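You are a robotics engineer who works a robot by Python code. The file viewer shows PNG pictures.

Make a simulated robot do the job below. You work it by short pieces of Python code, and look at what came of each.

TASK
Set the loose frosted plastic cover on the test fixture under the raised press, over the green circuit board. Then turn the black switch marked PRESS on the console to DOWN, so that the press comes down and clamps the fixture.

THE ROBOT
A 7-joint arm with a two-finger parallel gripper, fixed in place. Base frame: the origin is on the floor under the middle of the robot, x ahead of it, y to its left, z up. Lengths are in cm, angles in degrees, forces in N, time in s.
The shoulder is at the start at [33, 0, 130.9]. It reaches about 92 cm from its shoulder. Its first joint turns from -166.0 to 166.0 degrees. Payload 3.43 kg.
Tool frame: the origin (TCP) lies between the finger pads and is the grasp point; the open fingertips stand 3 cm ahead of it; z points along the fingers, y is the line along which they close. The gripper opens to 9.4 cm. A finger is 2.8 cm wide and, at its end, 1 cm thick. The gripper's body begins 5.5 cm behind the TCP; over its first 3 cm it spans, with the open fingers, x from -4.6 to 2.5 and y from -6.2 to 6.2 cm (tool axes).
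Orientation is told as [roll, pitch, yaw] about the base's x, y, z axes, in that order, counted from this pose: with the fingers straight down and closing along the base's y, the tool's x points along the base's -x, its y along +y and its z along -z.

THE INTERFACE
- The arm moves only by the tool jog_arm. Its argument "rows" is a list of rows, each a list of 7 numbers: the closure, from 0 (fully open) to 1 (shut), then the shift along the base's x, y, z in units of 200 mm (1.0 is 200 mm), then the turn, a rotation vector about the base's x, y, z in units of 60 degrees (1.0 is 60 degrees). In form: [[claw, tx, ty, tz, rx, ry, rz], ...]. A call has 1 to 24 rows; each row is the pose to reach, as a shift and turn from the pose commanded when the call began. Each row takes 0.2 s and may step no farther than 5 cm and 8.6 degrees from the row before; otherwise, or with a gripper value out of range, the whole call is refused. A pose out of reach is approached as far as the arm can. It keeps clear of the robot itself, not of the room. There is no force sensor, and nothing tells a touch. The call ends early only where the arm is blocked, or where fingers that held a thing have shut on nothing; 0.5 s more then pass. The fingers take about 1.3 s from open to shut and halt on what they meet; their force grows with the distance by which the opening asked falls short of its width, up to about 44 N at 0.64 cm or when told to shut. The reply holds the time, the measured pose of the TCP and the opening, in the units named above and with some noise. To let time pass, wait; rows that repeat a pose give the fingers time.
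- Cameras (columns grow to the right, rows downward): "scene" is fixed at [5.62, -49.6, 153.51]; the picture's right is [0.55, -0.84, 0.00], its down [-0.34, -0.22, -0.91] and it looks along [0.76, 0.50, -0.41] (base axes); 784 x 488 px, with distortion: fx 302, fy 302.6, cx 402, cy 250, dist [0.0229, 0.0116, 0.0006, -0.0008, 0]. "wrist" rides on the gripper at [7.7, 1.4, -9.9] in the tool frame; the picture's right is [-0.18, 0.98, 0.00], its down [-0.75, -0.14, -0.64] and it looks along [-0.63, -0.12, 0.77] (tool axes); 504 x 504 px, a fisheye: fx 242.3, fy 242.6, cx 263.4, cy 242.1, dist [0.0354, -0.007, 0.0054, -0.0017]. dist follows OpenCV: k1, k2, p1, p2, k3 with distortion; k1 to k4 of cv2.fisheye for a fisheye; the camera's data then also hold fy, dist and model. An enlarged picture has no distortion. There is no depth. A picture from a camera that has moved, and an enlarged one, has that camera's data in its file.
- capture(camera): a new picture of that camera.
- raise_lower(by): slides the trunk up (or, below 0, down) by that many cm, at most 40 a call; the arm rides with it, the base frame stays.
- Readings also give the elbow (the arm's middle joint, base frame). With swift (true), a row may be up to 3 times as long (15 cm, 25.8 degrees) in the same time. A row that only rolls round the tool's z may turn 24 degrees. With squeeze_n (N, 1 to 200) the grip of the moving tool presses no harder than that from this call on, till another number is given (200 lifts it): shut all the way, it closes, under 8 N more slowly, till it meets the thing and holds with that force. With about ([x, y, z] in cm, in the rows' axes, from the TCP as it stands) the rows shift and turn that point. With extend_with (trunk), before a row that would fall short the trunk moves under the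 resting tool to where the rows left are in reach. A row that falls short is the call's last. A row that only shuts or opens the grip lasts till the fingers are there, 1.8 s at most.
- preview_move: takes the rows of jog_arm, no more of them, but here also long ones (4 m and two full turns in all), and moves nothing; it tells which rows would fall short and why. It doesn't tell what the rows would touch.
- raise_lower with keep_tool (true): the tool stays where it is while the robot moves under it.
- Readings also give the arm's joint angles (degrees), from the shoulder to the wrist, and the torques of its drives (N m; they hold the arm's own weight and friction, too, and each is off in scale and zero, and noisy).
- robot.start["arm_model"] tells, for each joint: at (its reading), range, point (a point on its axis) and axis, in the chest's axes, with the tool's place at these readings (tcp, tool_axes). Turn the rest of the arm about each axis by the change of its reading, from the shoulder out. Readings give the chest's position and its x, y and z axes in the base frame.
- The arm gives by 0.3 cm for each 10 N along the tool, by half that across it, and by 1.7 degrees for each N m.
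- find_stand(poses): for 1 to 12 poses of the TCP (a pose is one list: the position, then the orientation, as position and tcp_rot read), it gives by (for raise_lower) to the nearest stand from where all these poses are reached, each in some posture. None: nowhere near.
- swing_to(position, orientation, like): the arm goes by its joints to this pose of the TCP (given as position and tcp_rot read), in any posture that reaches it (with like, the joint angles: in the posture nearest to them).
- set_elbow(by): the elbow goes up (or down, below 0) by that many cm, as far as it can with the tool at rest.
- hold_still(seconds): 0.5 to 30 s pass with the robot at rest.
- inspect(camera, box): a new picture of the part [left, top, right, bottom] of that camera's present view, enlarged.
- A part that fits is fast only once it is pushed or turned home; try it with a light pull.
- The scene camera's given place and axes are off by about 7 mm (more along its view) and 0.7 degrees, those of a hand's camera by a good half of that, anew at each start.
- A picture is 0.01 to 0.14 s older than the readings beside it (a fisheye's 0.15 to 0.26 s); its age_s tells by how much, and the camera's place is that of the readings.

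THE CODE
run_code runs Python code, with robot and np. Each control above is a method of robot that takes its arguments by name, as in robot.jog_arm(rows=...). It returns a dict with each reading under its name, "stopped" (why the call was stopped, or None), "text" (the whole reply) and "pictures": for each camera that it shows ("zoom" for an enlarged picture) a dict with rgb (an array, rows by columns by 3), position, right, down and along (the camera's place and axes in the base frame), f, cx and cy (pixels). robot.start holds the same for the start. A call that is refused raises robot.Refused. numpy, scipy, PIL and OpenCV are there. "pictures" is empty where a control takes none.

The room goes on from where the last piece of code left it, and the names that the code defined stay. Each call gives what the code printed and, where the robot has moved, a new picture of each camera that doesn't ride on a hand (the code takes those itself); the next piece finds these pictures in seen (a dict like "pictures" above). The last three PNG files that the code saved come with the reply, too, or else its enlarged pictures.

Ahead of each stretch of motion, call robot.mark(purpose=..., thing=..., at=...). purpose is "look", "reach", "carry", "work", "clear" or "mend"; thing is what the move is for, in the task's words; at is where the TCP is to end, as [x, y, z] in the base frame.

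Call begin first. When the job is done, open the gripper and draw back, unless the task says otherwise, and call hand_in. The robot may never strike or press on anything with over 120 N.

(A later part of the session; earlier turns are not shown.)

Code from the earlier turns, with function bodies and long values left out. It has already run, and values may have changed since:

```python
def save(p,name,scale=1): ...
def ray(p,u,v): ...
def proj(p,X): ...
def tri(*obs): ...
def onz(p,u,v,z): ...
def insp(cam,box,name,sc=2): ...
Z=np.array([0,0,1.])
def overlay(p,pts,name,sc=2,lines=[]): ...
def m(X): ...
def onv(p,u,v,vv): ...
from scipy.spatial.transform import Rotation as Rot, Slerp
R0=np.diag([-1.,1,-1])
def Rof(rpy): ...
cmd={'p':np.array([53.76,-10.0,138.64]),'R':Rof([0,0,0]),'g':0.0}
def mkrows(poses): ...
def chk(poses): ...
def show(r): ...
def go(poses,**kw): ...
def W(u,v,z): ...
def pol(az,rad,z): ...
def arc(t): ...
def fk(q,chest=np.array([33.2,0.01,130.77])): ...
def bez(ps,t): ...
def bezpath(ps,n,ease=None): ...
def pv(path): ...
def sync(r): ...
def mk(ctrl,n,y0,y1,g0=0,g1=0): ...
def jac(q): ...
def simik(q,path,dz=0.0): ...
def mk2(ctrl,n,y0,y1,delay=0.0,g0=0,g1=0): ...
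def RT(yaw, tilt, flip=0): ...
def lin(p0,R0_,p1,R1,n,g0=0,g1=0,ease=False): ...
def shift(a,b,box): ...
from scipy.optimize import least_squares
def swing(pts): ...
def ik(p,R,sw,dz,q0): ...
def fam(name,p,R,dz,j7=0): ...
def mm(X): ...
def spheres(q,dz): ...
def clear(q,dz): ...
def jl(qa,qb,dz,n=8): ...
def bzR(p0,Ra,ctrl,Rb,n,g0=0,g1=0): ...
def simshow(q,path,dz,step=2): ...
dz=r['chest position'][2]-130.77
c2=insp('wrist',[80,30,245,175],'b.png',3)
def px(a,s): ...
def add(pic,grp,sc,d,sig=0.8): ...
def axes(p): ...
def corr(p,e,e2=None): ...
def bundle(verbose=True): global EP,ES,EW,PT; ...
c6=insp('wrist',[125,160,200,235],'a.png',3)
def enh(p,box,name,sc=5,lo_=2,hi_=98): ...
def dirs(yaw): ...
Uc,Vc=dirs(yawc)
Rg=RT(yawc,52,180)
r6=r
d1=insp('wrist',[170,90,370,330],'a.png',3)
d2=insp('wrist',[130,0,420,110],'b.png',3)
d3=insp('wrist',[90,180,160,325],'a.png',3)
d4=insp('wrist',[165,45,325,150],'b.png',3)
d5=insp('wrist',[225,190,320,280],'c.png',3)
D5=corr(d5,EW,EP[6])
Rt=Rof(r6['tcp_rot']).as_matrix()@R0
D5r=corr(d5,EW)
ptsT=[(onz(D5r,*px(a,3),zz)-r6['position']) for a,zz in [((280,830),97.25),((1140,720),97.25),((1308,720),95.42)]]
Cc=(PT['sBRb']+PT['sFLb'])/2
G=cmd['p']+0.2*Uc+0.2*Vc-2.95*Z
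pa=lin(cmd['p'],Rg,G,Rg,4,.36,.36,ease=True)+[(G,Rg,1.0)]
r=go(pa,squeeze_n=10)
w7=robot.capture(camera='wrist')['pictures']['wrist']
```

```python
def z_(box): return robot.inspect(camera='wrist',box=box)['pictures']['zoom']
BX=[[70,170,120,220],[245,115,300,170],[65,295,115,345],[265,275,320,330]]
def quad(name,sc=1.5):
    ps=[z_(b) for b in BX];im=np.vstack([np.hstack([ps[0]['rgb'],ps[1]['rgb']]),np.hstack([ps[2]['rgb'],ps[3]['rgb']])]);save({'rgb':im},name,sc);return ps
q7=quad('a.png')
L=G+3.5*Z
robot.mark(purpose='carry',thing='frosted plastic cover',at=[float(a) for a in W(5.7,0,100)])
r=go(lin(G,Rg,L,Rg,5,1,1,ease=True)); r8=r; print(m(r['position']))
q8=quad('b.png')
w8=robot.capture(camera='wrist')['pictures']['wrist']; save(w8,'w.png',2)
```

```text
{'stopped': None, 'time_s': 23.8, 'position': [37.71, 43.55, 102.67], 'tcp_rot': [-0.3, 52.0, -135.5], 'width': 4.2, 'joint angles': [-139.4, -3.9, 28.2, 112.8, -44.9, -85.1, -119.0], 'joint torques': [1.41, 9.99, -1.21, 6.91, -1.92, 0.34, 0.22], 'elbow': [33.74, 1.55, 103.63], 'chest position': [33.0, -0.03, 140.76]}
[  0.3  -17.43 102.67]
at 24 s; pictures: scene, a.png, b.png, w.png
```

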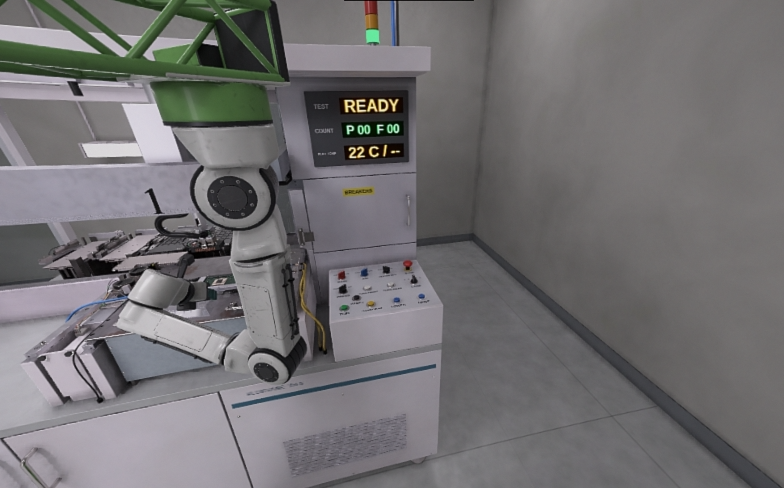

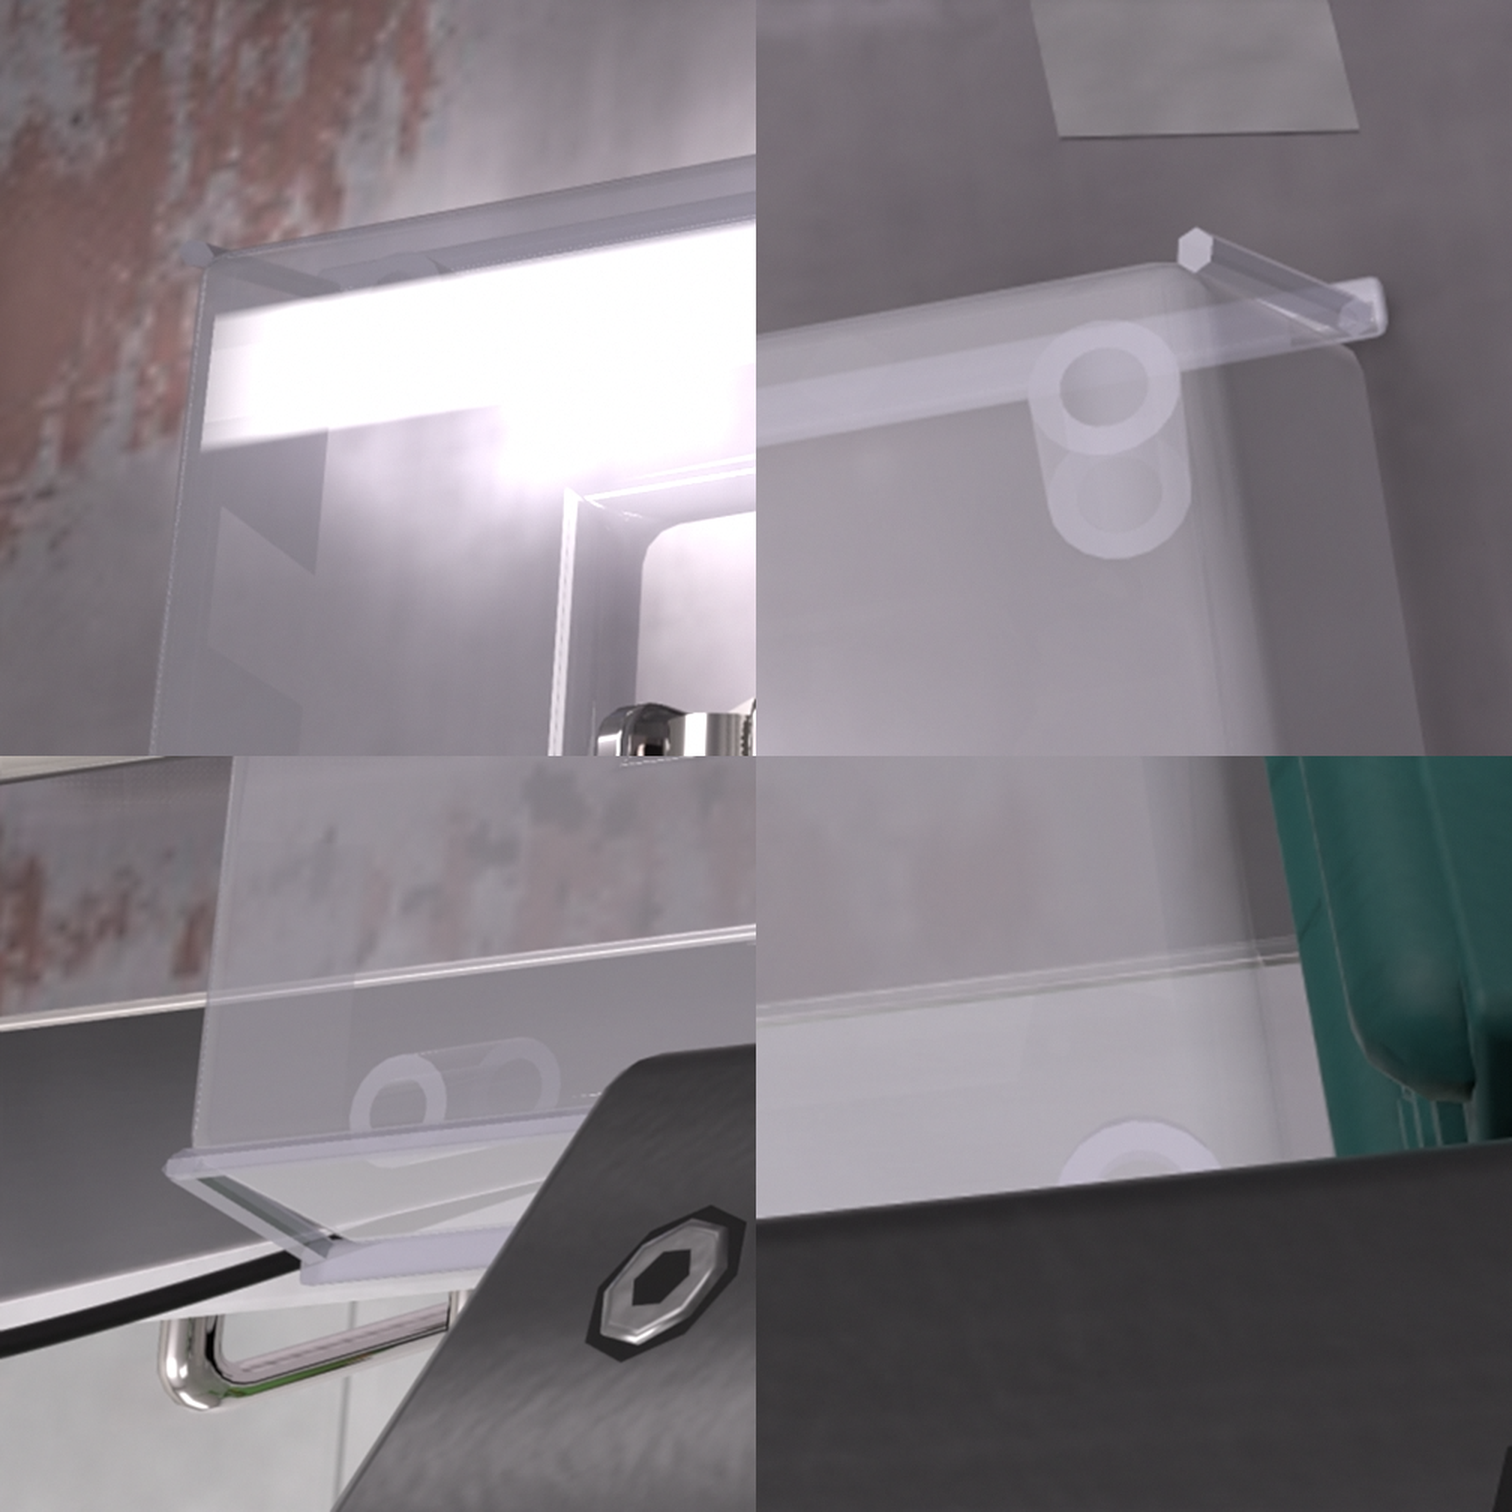

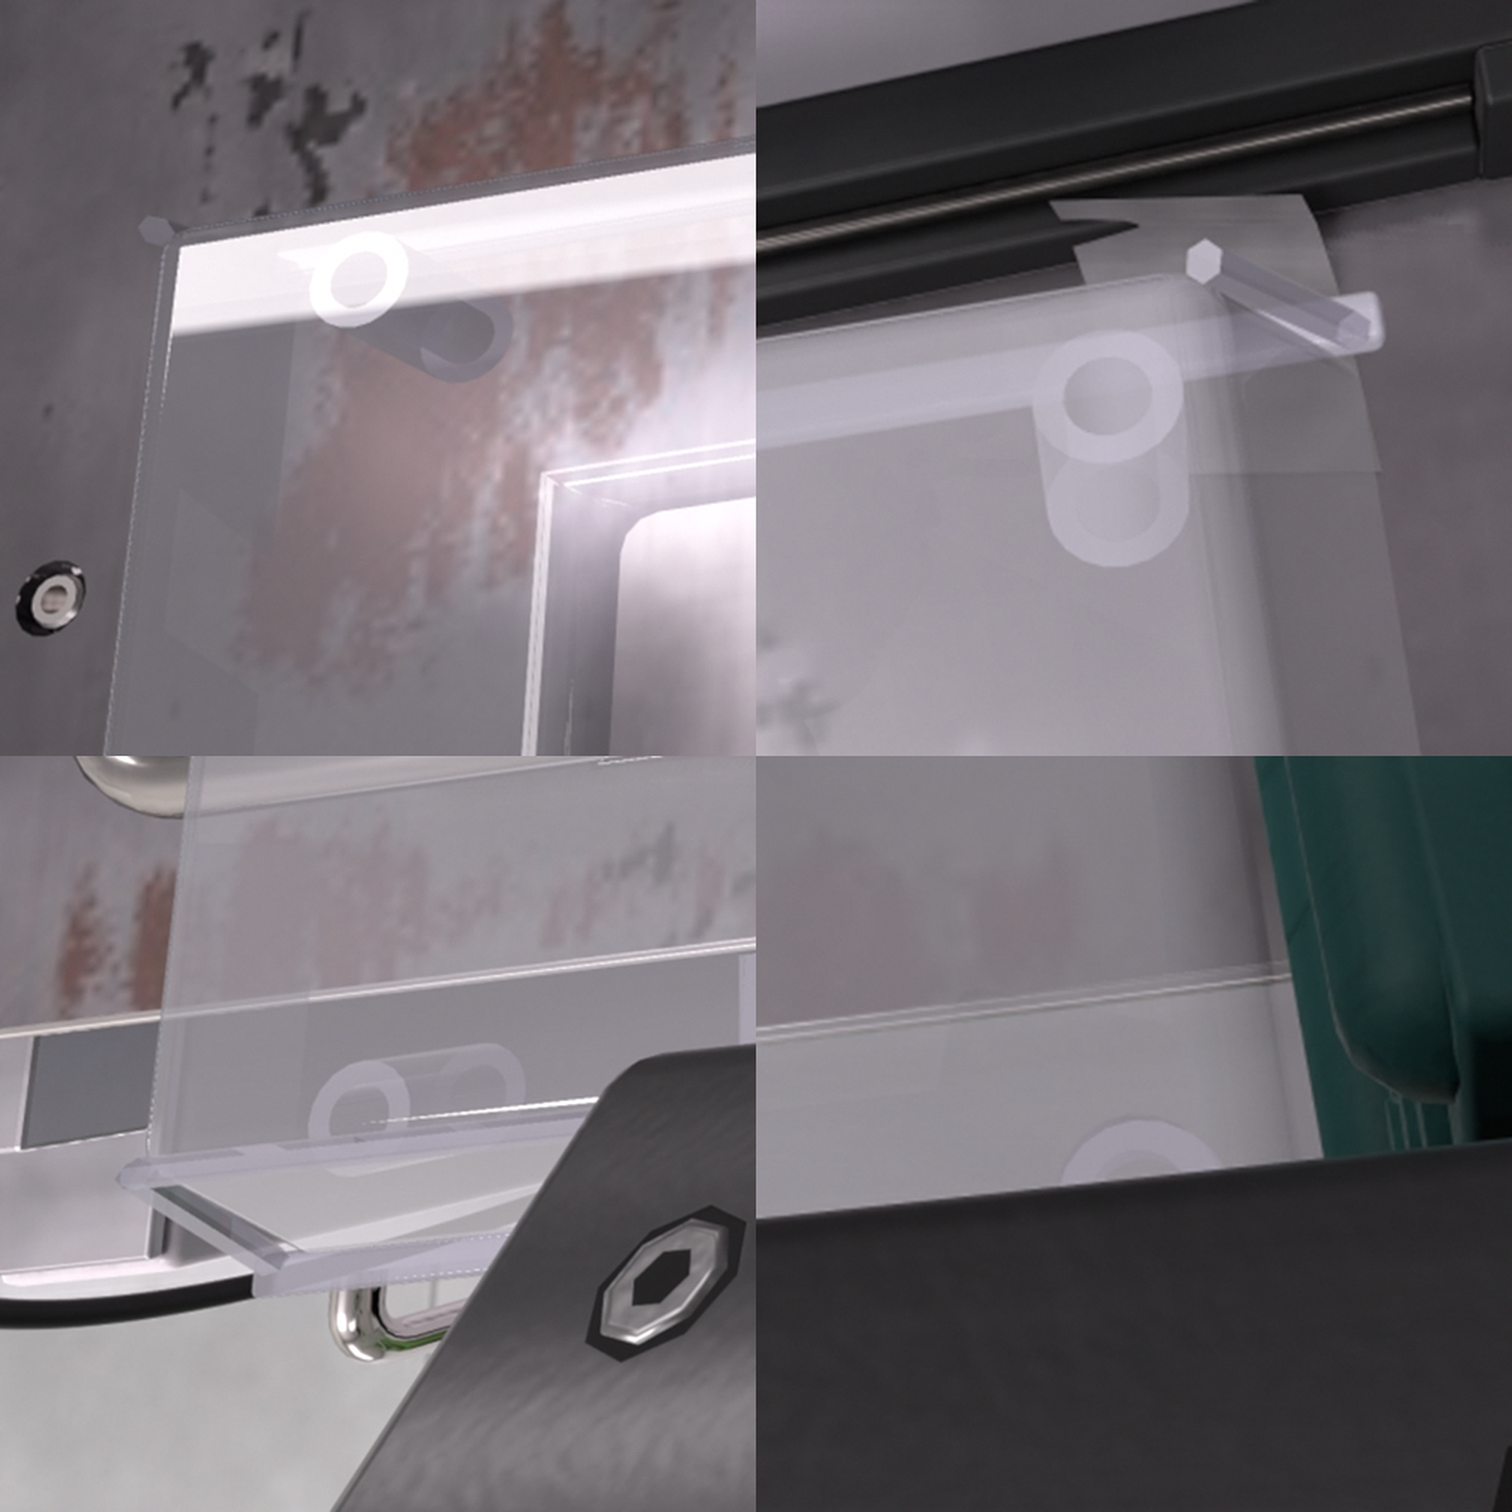

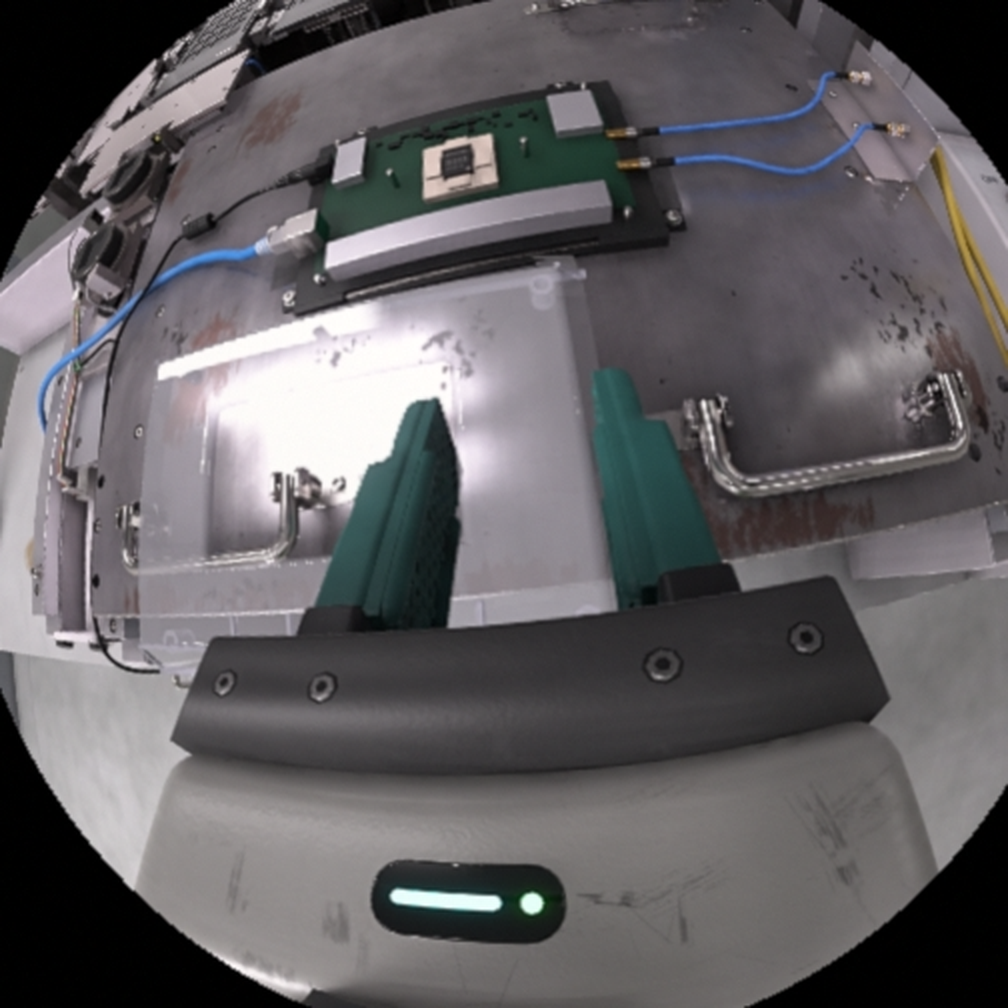

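```python
def frame(bl,br,fl):
    x=(br-bl)/np.linalg.norm(br-bl);y=bl-fl;y-=x*(x@y);y/=np.linalg.norm(y);return (br+fl)/2,np.array([x,y,np.cross(x,y)]).T
oc,Ac=frame(PT['sBLb'],PT['sBRb'],PT['sFLb'])
CM={k:Ac.T@(PT[k]-oc) for k in ['BLt','BRt','FLt','BRb','BLb','FLb','FRb','sBLt','sBLb','sBRt','sBRb','sFLt','sFLb','winI','winO','n1']}
print({k:v.round(2).tolist() for k,v in CM.items()})
of=np.mean([PT[k] for k in ['pFL','pFR','pBL','pBR']],0); d=PT['pFR']+PT['pBR']-PT['pFL']-PT['pBL']; yawf=np.degrees(np.arctan2(d[1],d[0]))+90; Uf,Vf=dirs(yawf); Af=np.array([Uf,Vf,Z]).T; of[2]=96.05
print(m(of),yawf)
def cdir(p,u,v): c=np.array([(u-p['cx'])/p['f'],(v-p['cy'])/p['f'],1]);return c/np.linalg.norm(c)
def qobs(ps,d,sc=1.5):
    out={}
    for k,(u,v) in d.items():
        u,v=px((u,v),sc);i=int(u>503.5)+2*int(v>503.5);out[k]=cdir(ps[i],u-504*(i%2),v-504*(i//2))
    return out
def pnp(model,obs,t0,A0):
    ks=list(obs);M=np.array([model[k] for k in ks]);D=np.array([obs[k] for k in ks])
    def f(x):
        X=(A0@Rot.from_rotvec(x[3:]).as_matrix()@M.T).T+t0+x[:3];n=np.linalg.norm(X,axis=1)[:,None];return (X-D*n).ravel()
    s=least_squares(f,np.zeros(6));return t0+s.x[:3],A0@Rot.from_rotvec(s.x[3:]).as_matrix(),np.linalg.norm(f(s.x).reshape(-1,3),axis=1).round(3)
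def coverpose(ps,d,cam=None,guess=None):
    cam=cam or corr(ps[0],EW);A=axes(cam);o=cam['position']
    t,Rm,res=pnp(CM,qobs(ps,d),A.T@((cmd['p']-6.8*Uf+2*Vf-3.7*Z if guess is None else guess)-o),A.T@Af)
    T=o+A@t;Rw=A@Rm
    print('cover rel fixture',(Af.T@(T-of)).round(2),'rot',Rot.from_matrix(Af.T@Rw).as_rotvec(degrees=True).round(2),res);return T,Rw
T7,R7=coverpose(q7,{'BLt':(197,253),'BRt':(1196,249),'sBRt':(1104,387),'sBRb':(1120,494),'FLt':(177,1167),'sFLt':(398,1103),'sFLb':(514,1085)})
T8,R8=coverpose(q8,{'BLt':(153,230),'BRt':(1205,260),'sBRt':(1108,397),'sBRb':(1118,503),'FLt':(130,1177),'sFLt':(359,1112),'sFLb':(479,1092),'sBLt':(359,279),'sBLb':(467,335)})
```

```text
{'BLt': [-8.61, 5.7, 2.18], 'BRt': [8.54, 5.73, 2.15], 'FLt': [-8.54, -6.04, 2.23], 'BRb': [9.62, 6.74, 0.1], 'BLb': [-9.62, 6.74, 0.16], 'FLb': [-9.76, -7.1, 0.12], 'FRb': [9.65, -7.08, 0.08], 'sBLt': [-7.9, 5.73, 1.12], 'sBLb': [-8.0, 5.81, -0.0], 'sBRt': [7.94, 5.8, 1.04], 'sBRb': [7.93, 5.81, -0.0], 'sFLt': [-7.92, -5.79, 1.07], 'sFLb': [-7.93, -5.81, -0.0], 'winI': [4.54, 2.66, 1.91], 'winO': [4.9, 2.97, 2.2], 'n1': [9.55, 0.97, 0.08]}
[-1.13  2.23 96.05] 45.081379638877976
cover rel fixture [ -4.61 -17.56  -0.67] rot [-0.7   1.53  0.03] [0.007 0.005 0.01  0.012 0.013 0.011 0.006]
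cover rel fixture [ -4.58 -17.51   3.14] rot [-0.44  3.07 -0.05] [0.012 0.008 0.01  0.013 0.009 0.022 0.012 0.014 0.027]
at 24 s; pictures: none, as the robot has not moved
```

```python
def target(T,Rw,rel,rot=(0,0.4,0),tcp=None):
    dR=Rot.from_matrix(Af@Rot.from_rotvec(rot,degrees=True).as_matrix()@Rw.T)
    return of+Af@np.array(rel,float)+dR.apply(cmd['p']-T),dR*cmd['R']
pt,Rt_=target(T8,R8,[0,0,2.35]); print(m(pt),Rt_.as_euler('xyz',degrees=True))
X,f=bezpath([cmd['p'],(cmd['p']+pt)/2+Z*0.8,pt+Z*0.9-Vf*1.0,pt],10,ease=lambda f:0.25*f+0.75*(0.5-0.5*np.cos(np.pi*f)))
s=Slerp([0,1],Rot.concatenate([cmd['R'],Rt_]));pa=[(x,s(min(t,1)),1.0) for x,t in zip(X,f)]
simshow(r8['joint angles'],pa,dz,2);print(chk(pa),pv(pa))
robot.mark(purpose='carry',thing='frosted plastic cover',at=[float(a) for a in pt-2.35*Z])
r=go(pa); r9=r; print(m(r['position']))
q9=quad('b.png')
w9=robot.capture(camera='wrist')['pictures']['wrist']; save(w9,'w.png',2)
f1=insp('wrist',[90,110,340,330],'a.png',3)
```

```text
[ 5.340e+00 -6.000e-02  1.022e+02] [   4.37355452   52.38051342 -131.80016918]
     [-138.   -2.   30.  111.  -44.  -83. -122.] T [  1. -15. 103.] E [ 25. -50. 104.] W [  0. -31. 115.] sw -1 (np.float64(2.4), 'fing', 'plate')
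     [-134.    2.   35.  109.  -42.  -78. -129.] T [  2. -11. 103.] E [ 23. -50. 104.] W [  1. -27. 116.] sw 2 (np.float64(2.5), 'fing', 'plate')
     [-128.    7.   39.  104.  -41.  -71. -137.] T [  4.  -6. 103.] E [ 20. -49. 104.] W [  3. -22. 116.] sw 7 (np.float64(2.5), 'fing', 'plate')
     [-123.   13.   41.   99.  -40.  -66. -144.] T [  5.  -2. 103.] E [ 17. -47. 105.] W [  4. -18. 115.] sw 12 (np.float64(1.3), 'cam', 'press')
     [-120.   15.   41.   95.  -40.  -63. -147.] T [  5.  -0. 102.] E [ 16. -46. 106.] W [  4. -16. 115.] sw 15 (np.float64(0.3), 'cam', 'press')
[(0.79, 0.1), (1.42, 0.2), (1.96, 0.3), (2.35, 0.4), (2.56, 0.4), (2.56, 0.4), (2.35, 0.4), (1.96, 0.3), (1.42, 0.2), (0.78, 0.1)] every row is in reach
{'stopped': None, 'time_s': 26.2, 'position': [53.47, 52.75, 102.13], 'tcp_rot': [4.6, 52.4, -131.4], 'width': 4.2, 'joint angles': [-116.3, 14.4, 37.3, 95.3, -39.3, -63.0, -146.1], 'joint torques': [0.89, 14.97, -3.65, 7.64, -1.78, 0.79, 0.27], 'elbow': [29.88, 11.94, 105.64], 'chest position': [33.0, -0.02, 140.76]}
[5.4600e+00 7.0000e-02 1.0213e+02]
a.png (504, 504, 3)
at 26 s; pictures: scene, b.png, w.png, a.png
```

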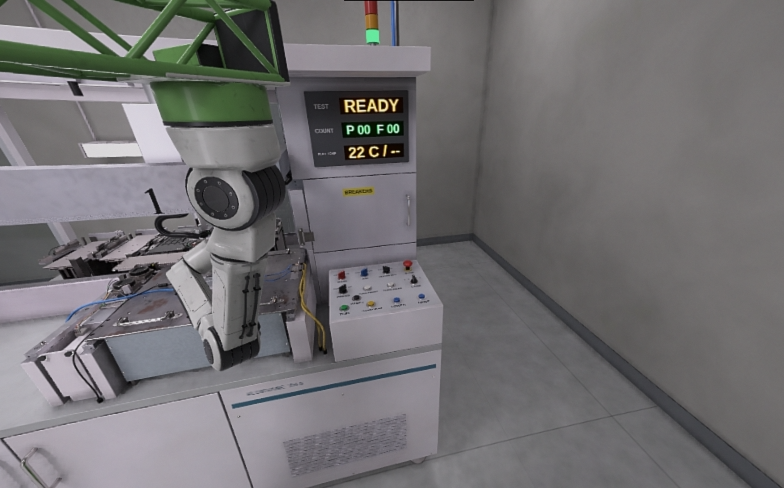

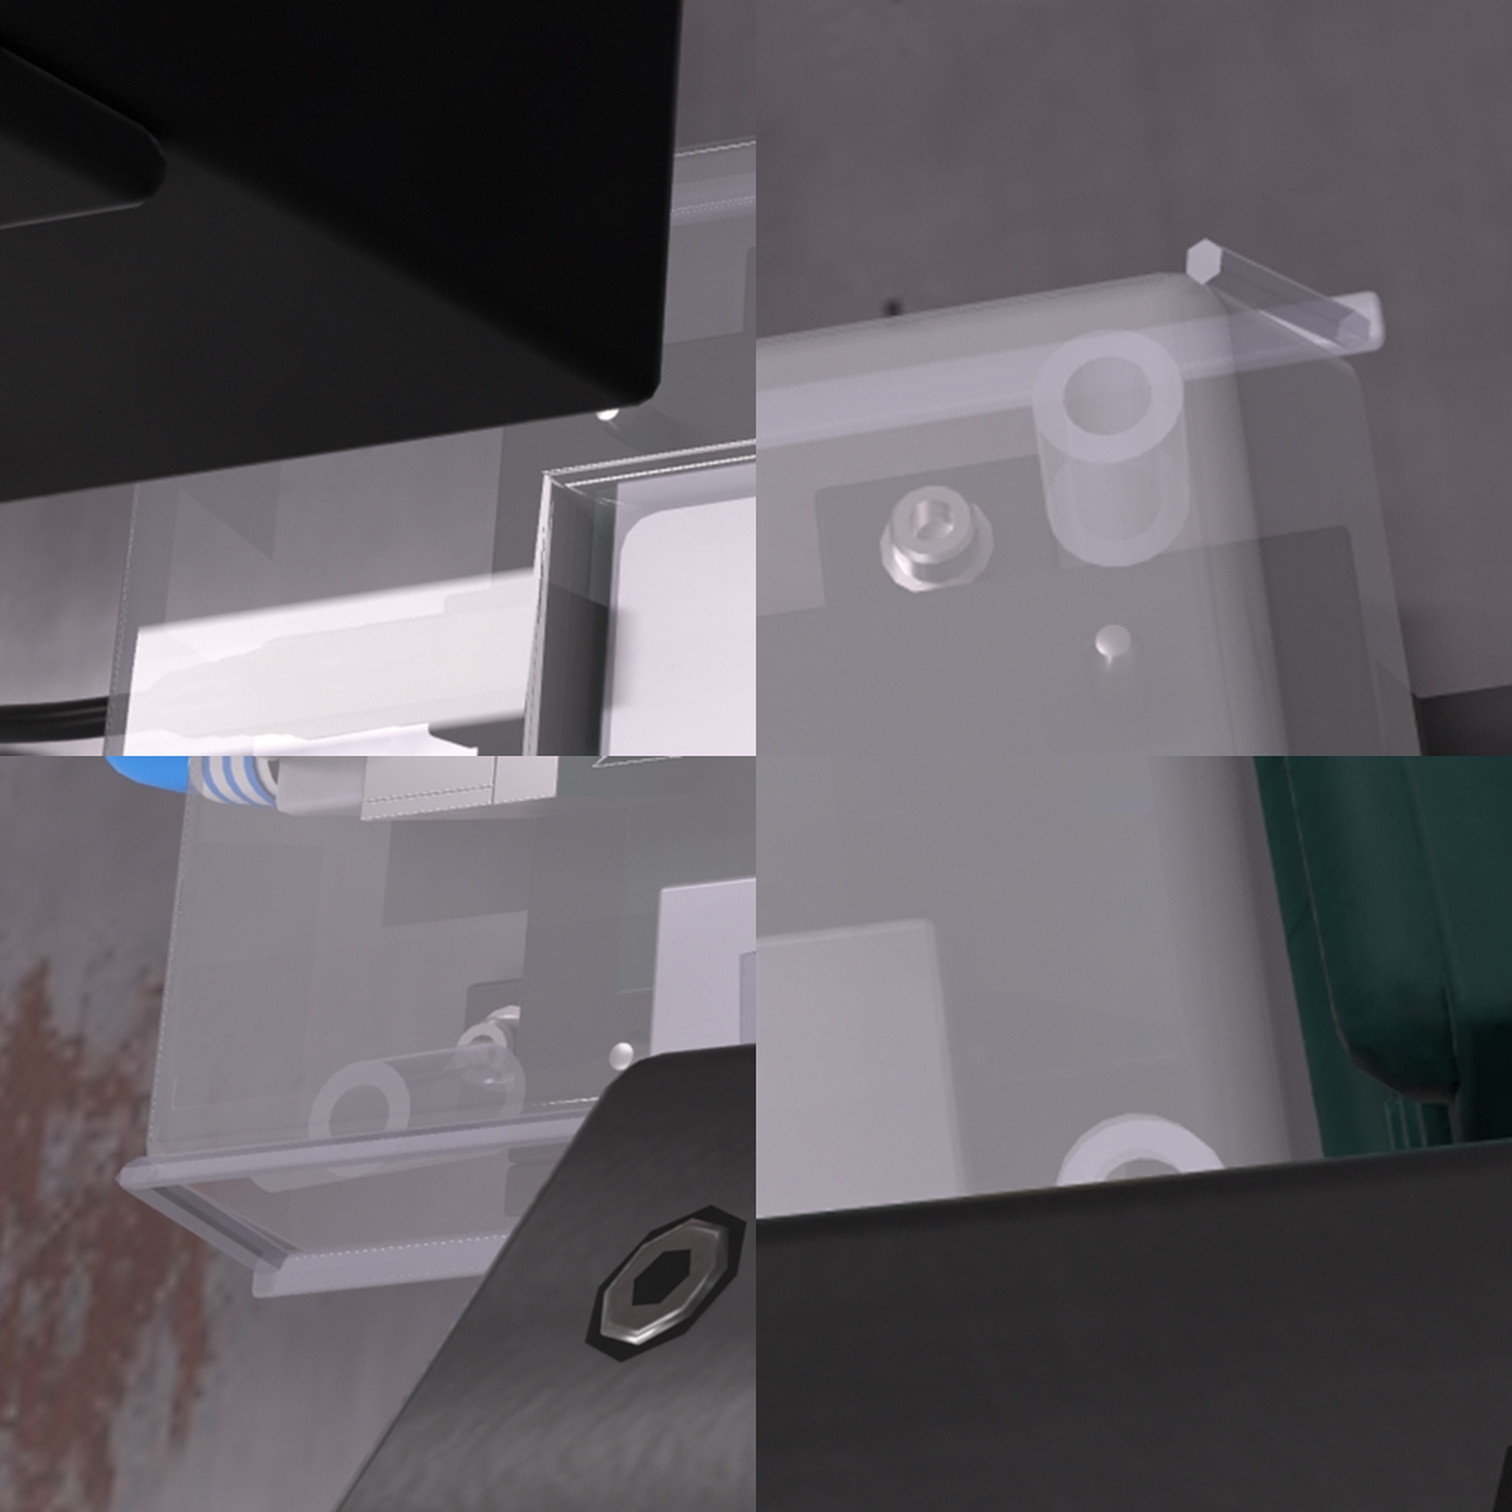

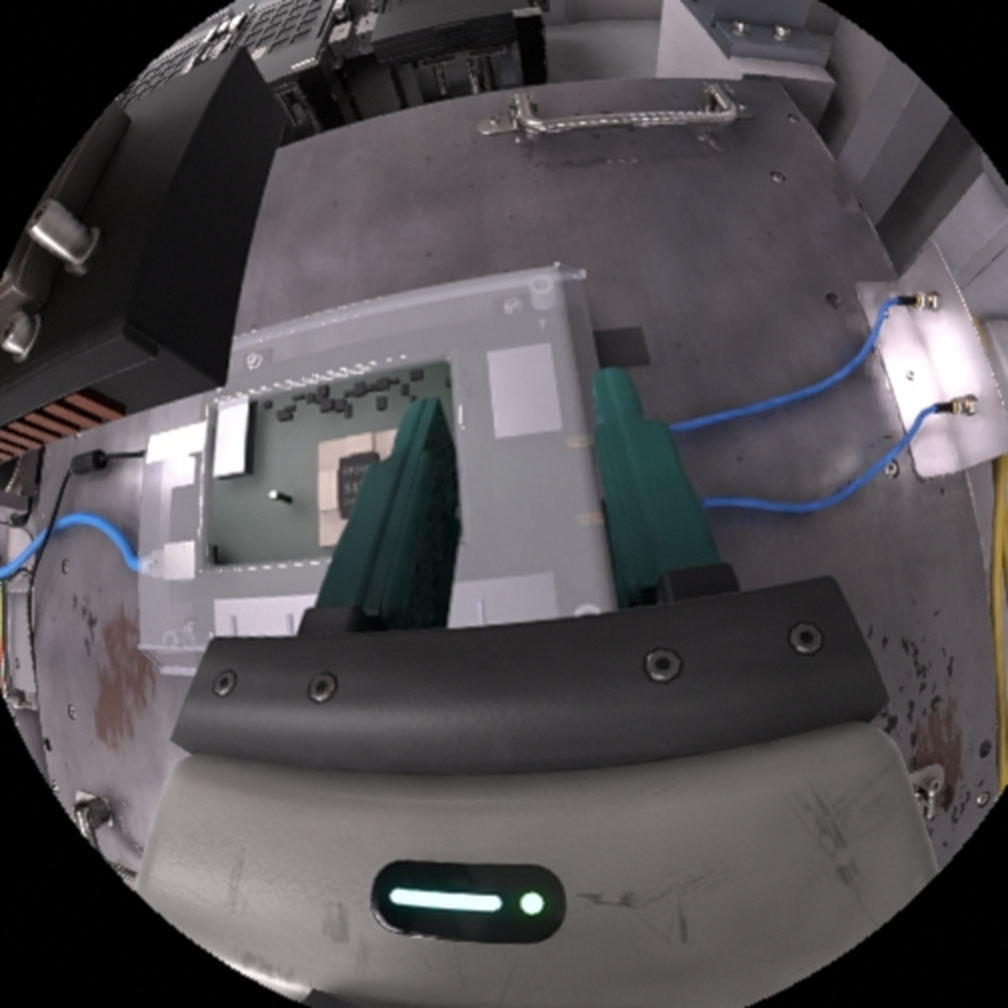

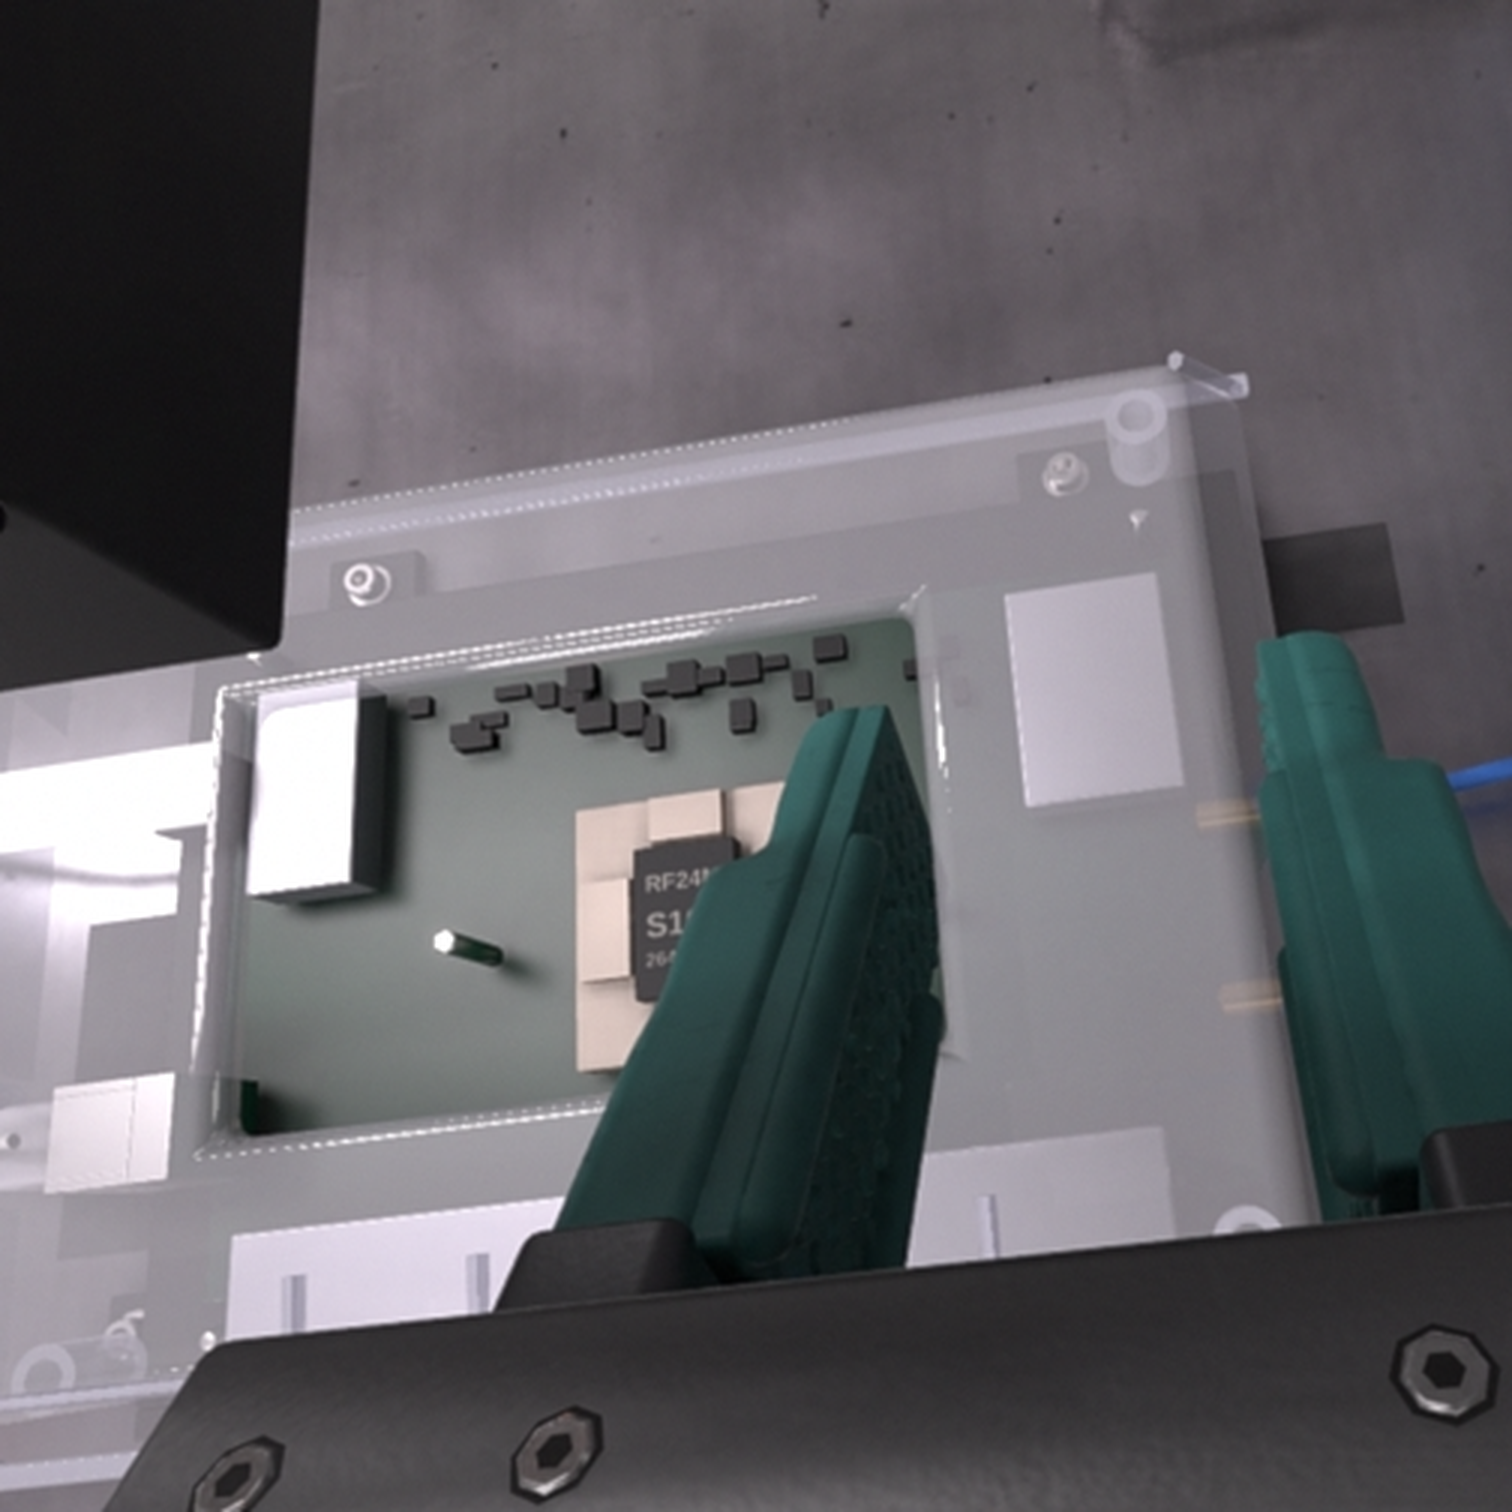

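```python
inhand={'BLt':(153,230),'BRt':(1205,260),'sBRt':(1108,397),'sBRb':(1118,503),'FLt':(130,1177),'sFLt':(359,1112),'sFLb':(479,1092),'sBLt':(359,279),'sBLb':(467,335)}
FM={k:Af.T@(v-of) for k,v in PT.items()}
def camfix(obs,pic):
    cam=corr(pic,EW);A=axes(cam);o=cam['position']
    t,Rm,res=pnp(FM,obs,A.T@(of-o),A.T@Af);print(dict(zip(obs,res.tolist())))
    A2=Af@Rm.T;c=dict(cam);c['position']=of-A2@t;c['right'],c['down'],c['along']=A2.T
    print('cam corr',(Af.T@(c['position']-o)).round(2),(Af.T@Rot.from_matrix(A2@A.T).as_rotvec(degrees=True)).round(2));return c
obs=qobs(q9,{'pBR':(1112,640),'pFL':(621,1056),'pBL':(608,408),'scrBR':(934,519),'baseBR':(1350,525),'barBR':(933,919),'scrFL':(482,1045)})
obs.update({k:cdir(f1,*px(a,3)) for k,a in {'scrBL':(358,578),'canBR':(1156,573),'canFL':(1026,807),'gL':(443,941),'sockBL':(576,811),'rjBR':(174,1073)}.items()})
obs.update({k:axes(w9).T@ray(w9,*px(a,2))[1] for k,a in {'screw2':(892,468),'h1':(986,748),'screw':(982,799)}.items()})
cam9=camfix(obs,w9)
T9,R9=coverpose(q9,inhand,cam9)
# direct check: socket axes against the pin rays
for s_,p_ in [('sBR','pBR'),('sFL','pFL'),('sBL','pBL')]:
    d=axes(cam9)@obs[p_];o=cam9['position'];Pp=o+d*(96.91-o[2])/d[2];Sb=T9+R9@CM[s_+'b'];St=T9+R9@CM[s_+'t'];print(s_,(Af.T@(Sb-Pp)).round(2),(Af.T@(St-Pp)).round(2))
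```

```text
{'pBR': 0.042, 'pFL': 0.017, 'pBL': 0.044, 'scrBR': 0.023, 'baseBR': 0.051, 'barBR': 0.054, 'scrFL': 0.03, 'scrBL': 0.025, 'canBR': 0.008, 'canFL': 0.04, 'gL': 0.037, 'sockBL': 0.019, 'rjBR': 0.029, 'screw2': 0.03, 'h1': 0.061, 'screw': 0.077}
cam corr [ 0.08 -0.18  0.12] [ 0.03 -0.01 -0.09]
cover rel fixture [ 0.16 -0.11  2.52] rot [0.05 0.1  0.1 ] [0.012 0.008 0.01  0.013 0.009 0.022 0.012 0.014 0.027]
sBR [ 0.14 -0.07  1.65] [ 0.15 -0.08  2.69]
sFL [ 0.18 -0.09  1.67] [ 0.2  -0.07  2.74]
sBL [ 0.06 -0.1   1.68] [ 0.16 -0.19  2.79]
at 26 s; pictures: none, as the robot has not moved
```

```python
pt,Rt_=target(T9,R9,[0.02,-0.02,1.1],rot=(0,0.15,0.05))
r=go(lin(cmd['p'],cmd['R'],pt,Rt_,3,1,1)); r10=r; print(m(r['position']),m(pt))
q10=quad('b.png')
w10=robot.capture(camera='wrist')['pictures']['wrist']; save(w10,'w.png',2)
f2=insp('wrist',[90,110,340,330],'a.png',3)
```

```text
{'stopped': None, 'time_s': 27.2, 'position': [53.3, 52.9, 100.82], 'tcp_rot': [4.6, 52.6, -131.4], 'width': 4.2, 'joint angles': [-118.3, 14.2, 39.6, 93.1, -40.4, -60.6, -144.4], 'joint torques': [1.08, 15.31, -3.82, 7.01, -1.6, 0.58, 0.23], 'elbow': [29.56, 11.54, 105.68], 'chest position': [33.01, -0.02, 140.81]}
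[5.2300e+00 6.0000e-02 1.0082e+02] [5.2100e+00 4.0000e-02 1.0078e+02]
a.png (504, 504, 3)
at 27 s; pictures: scene, b.png, w.png, a.png
```

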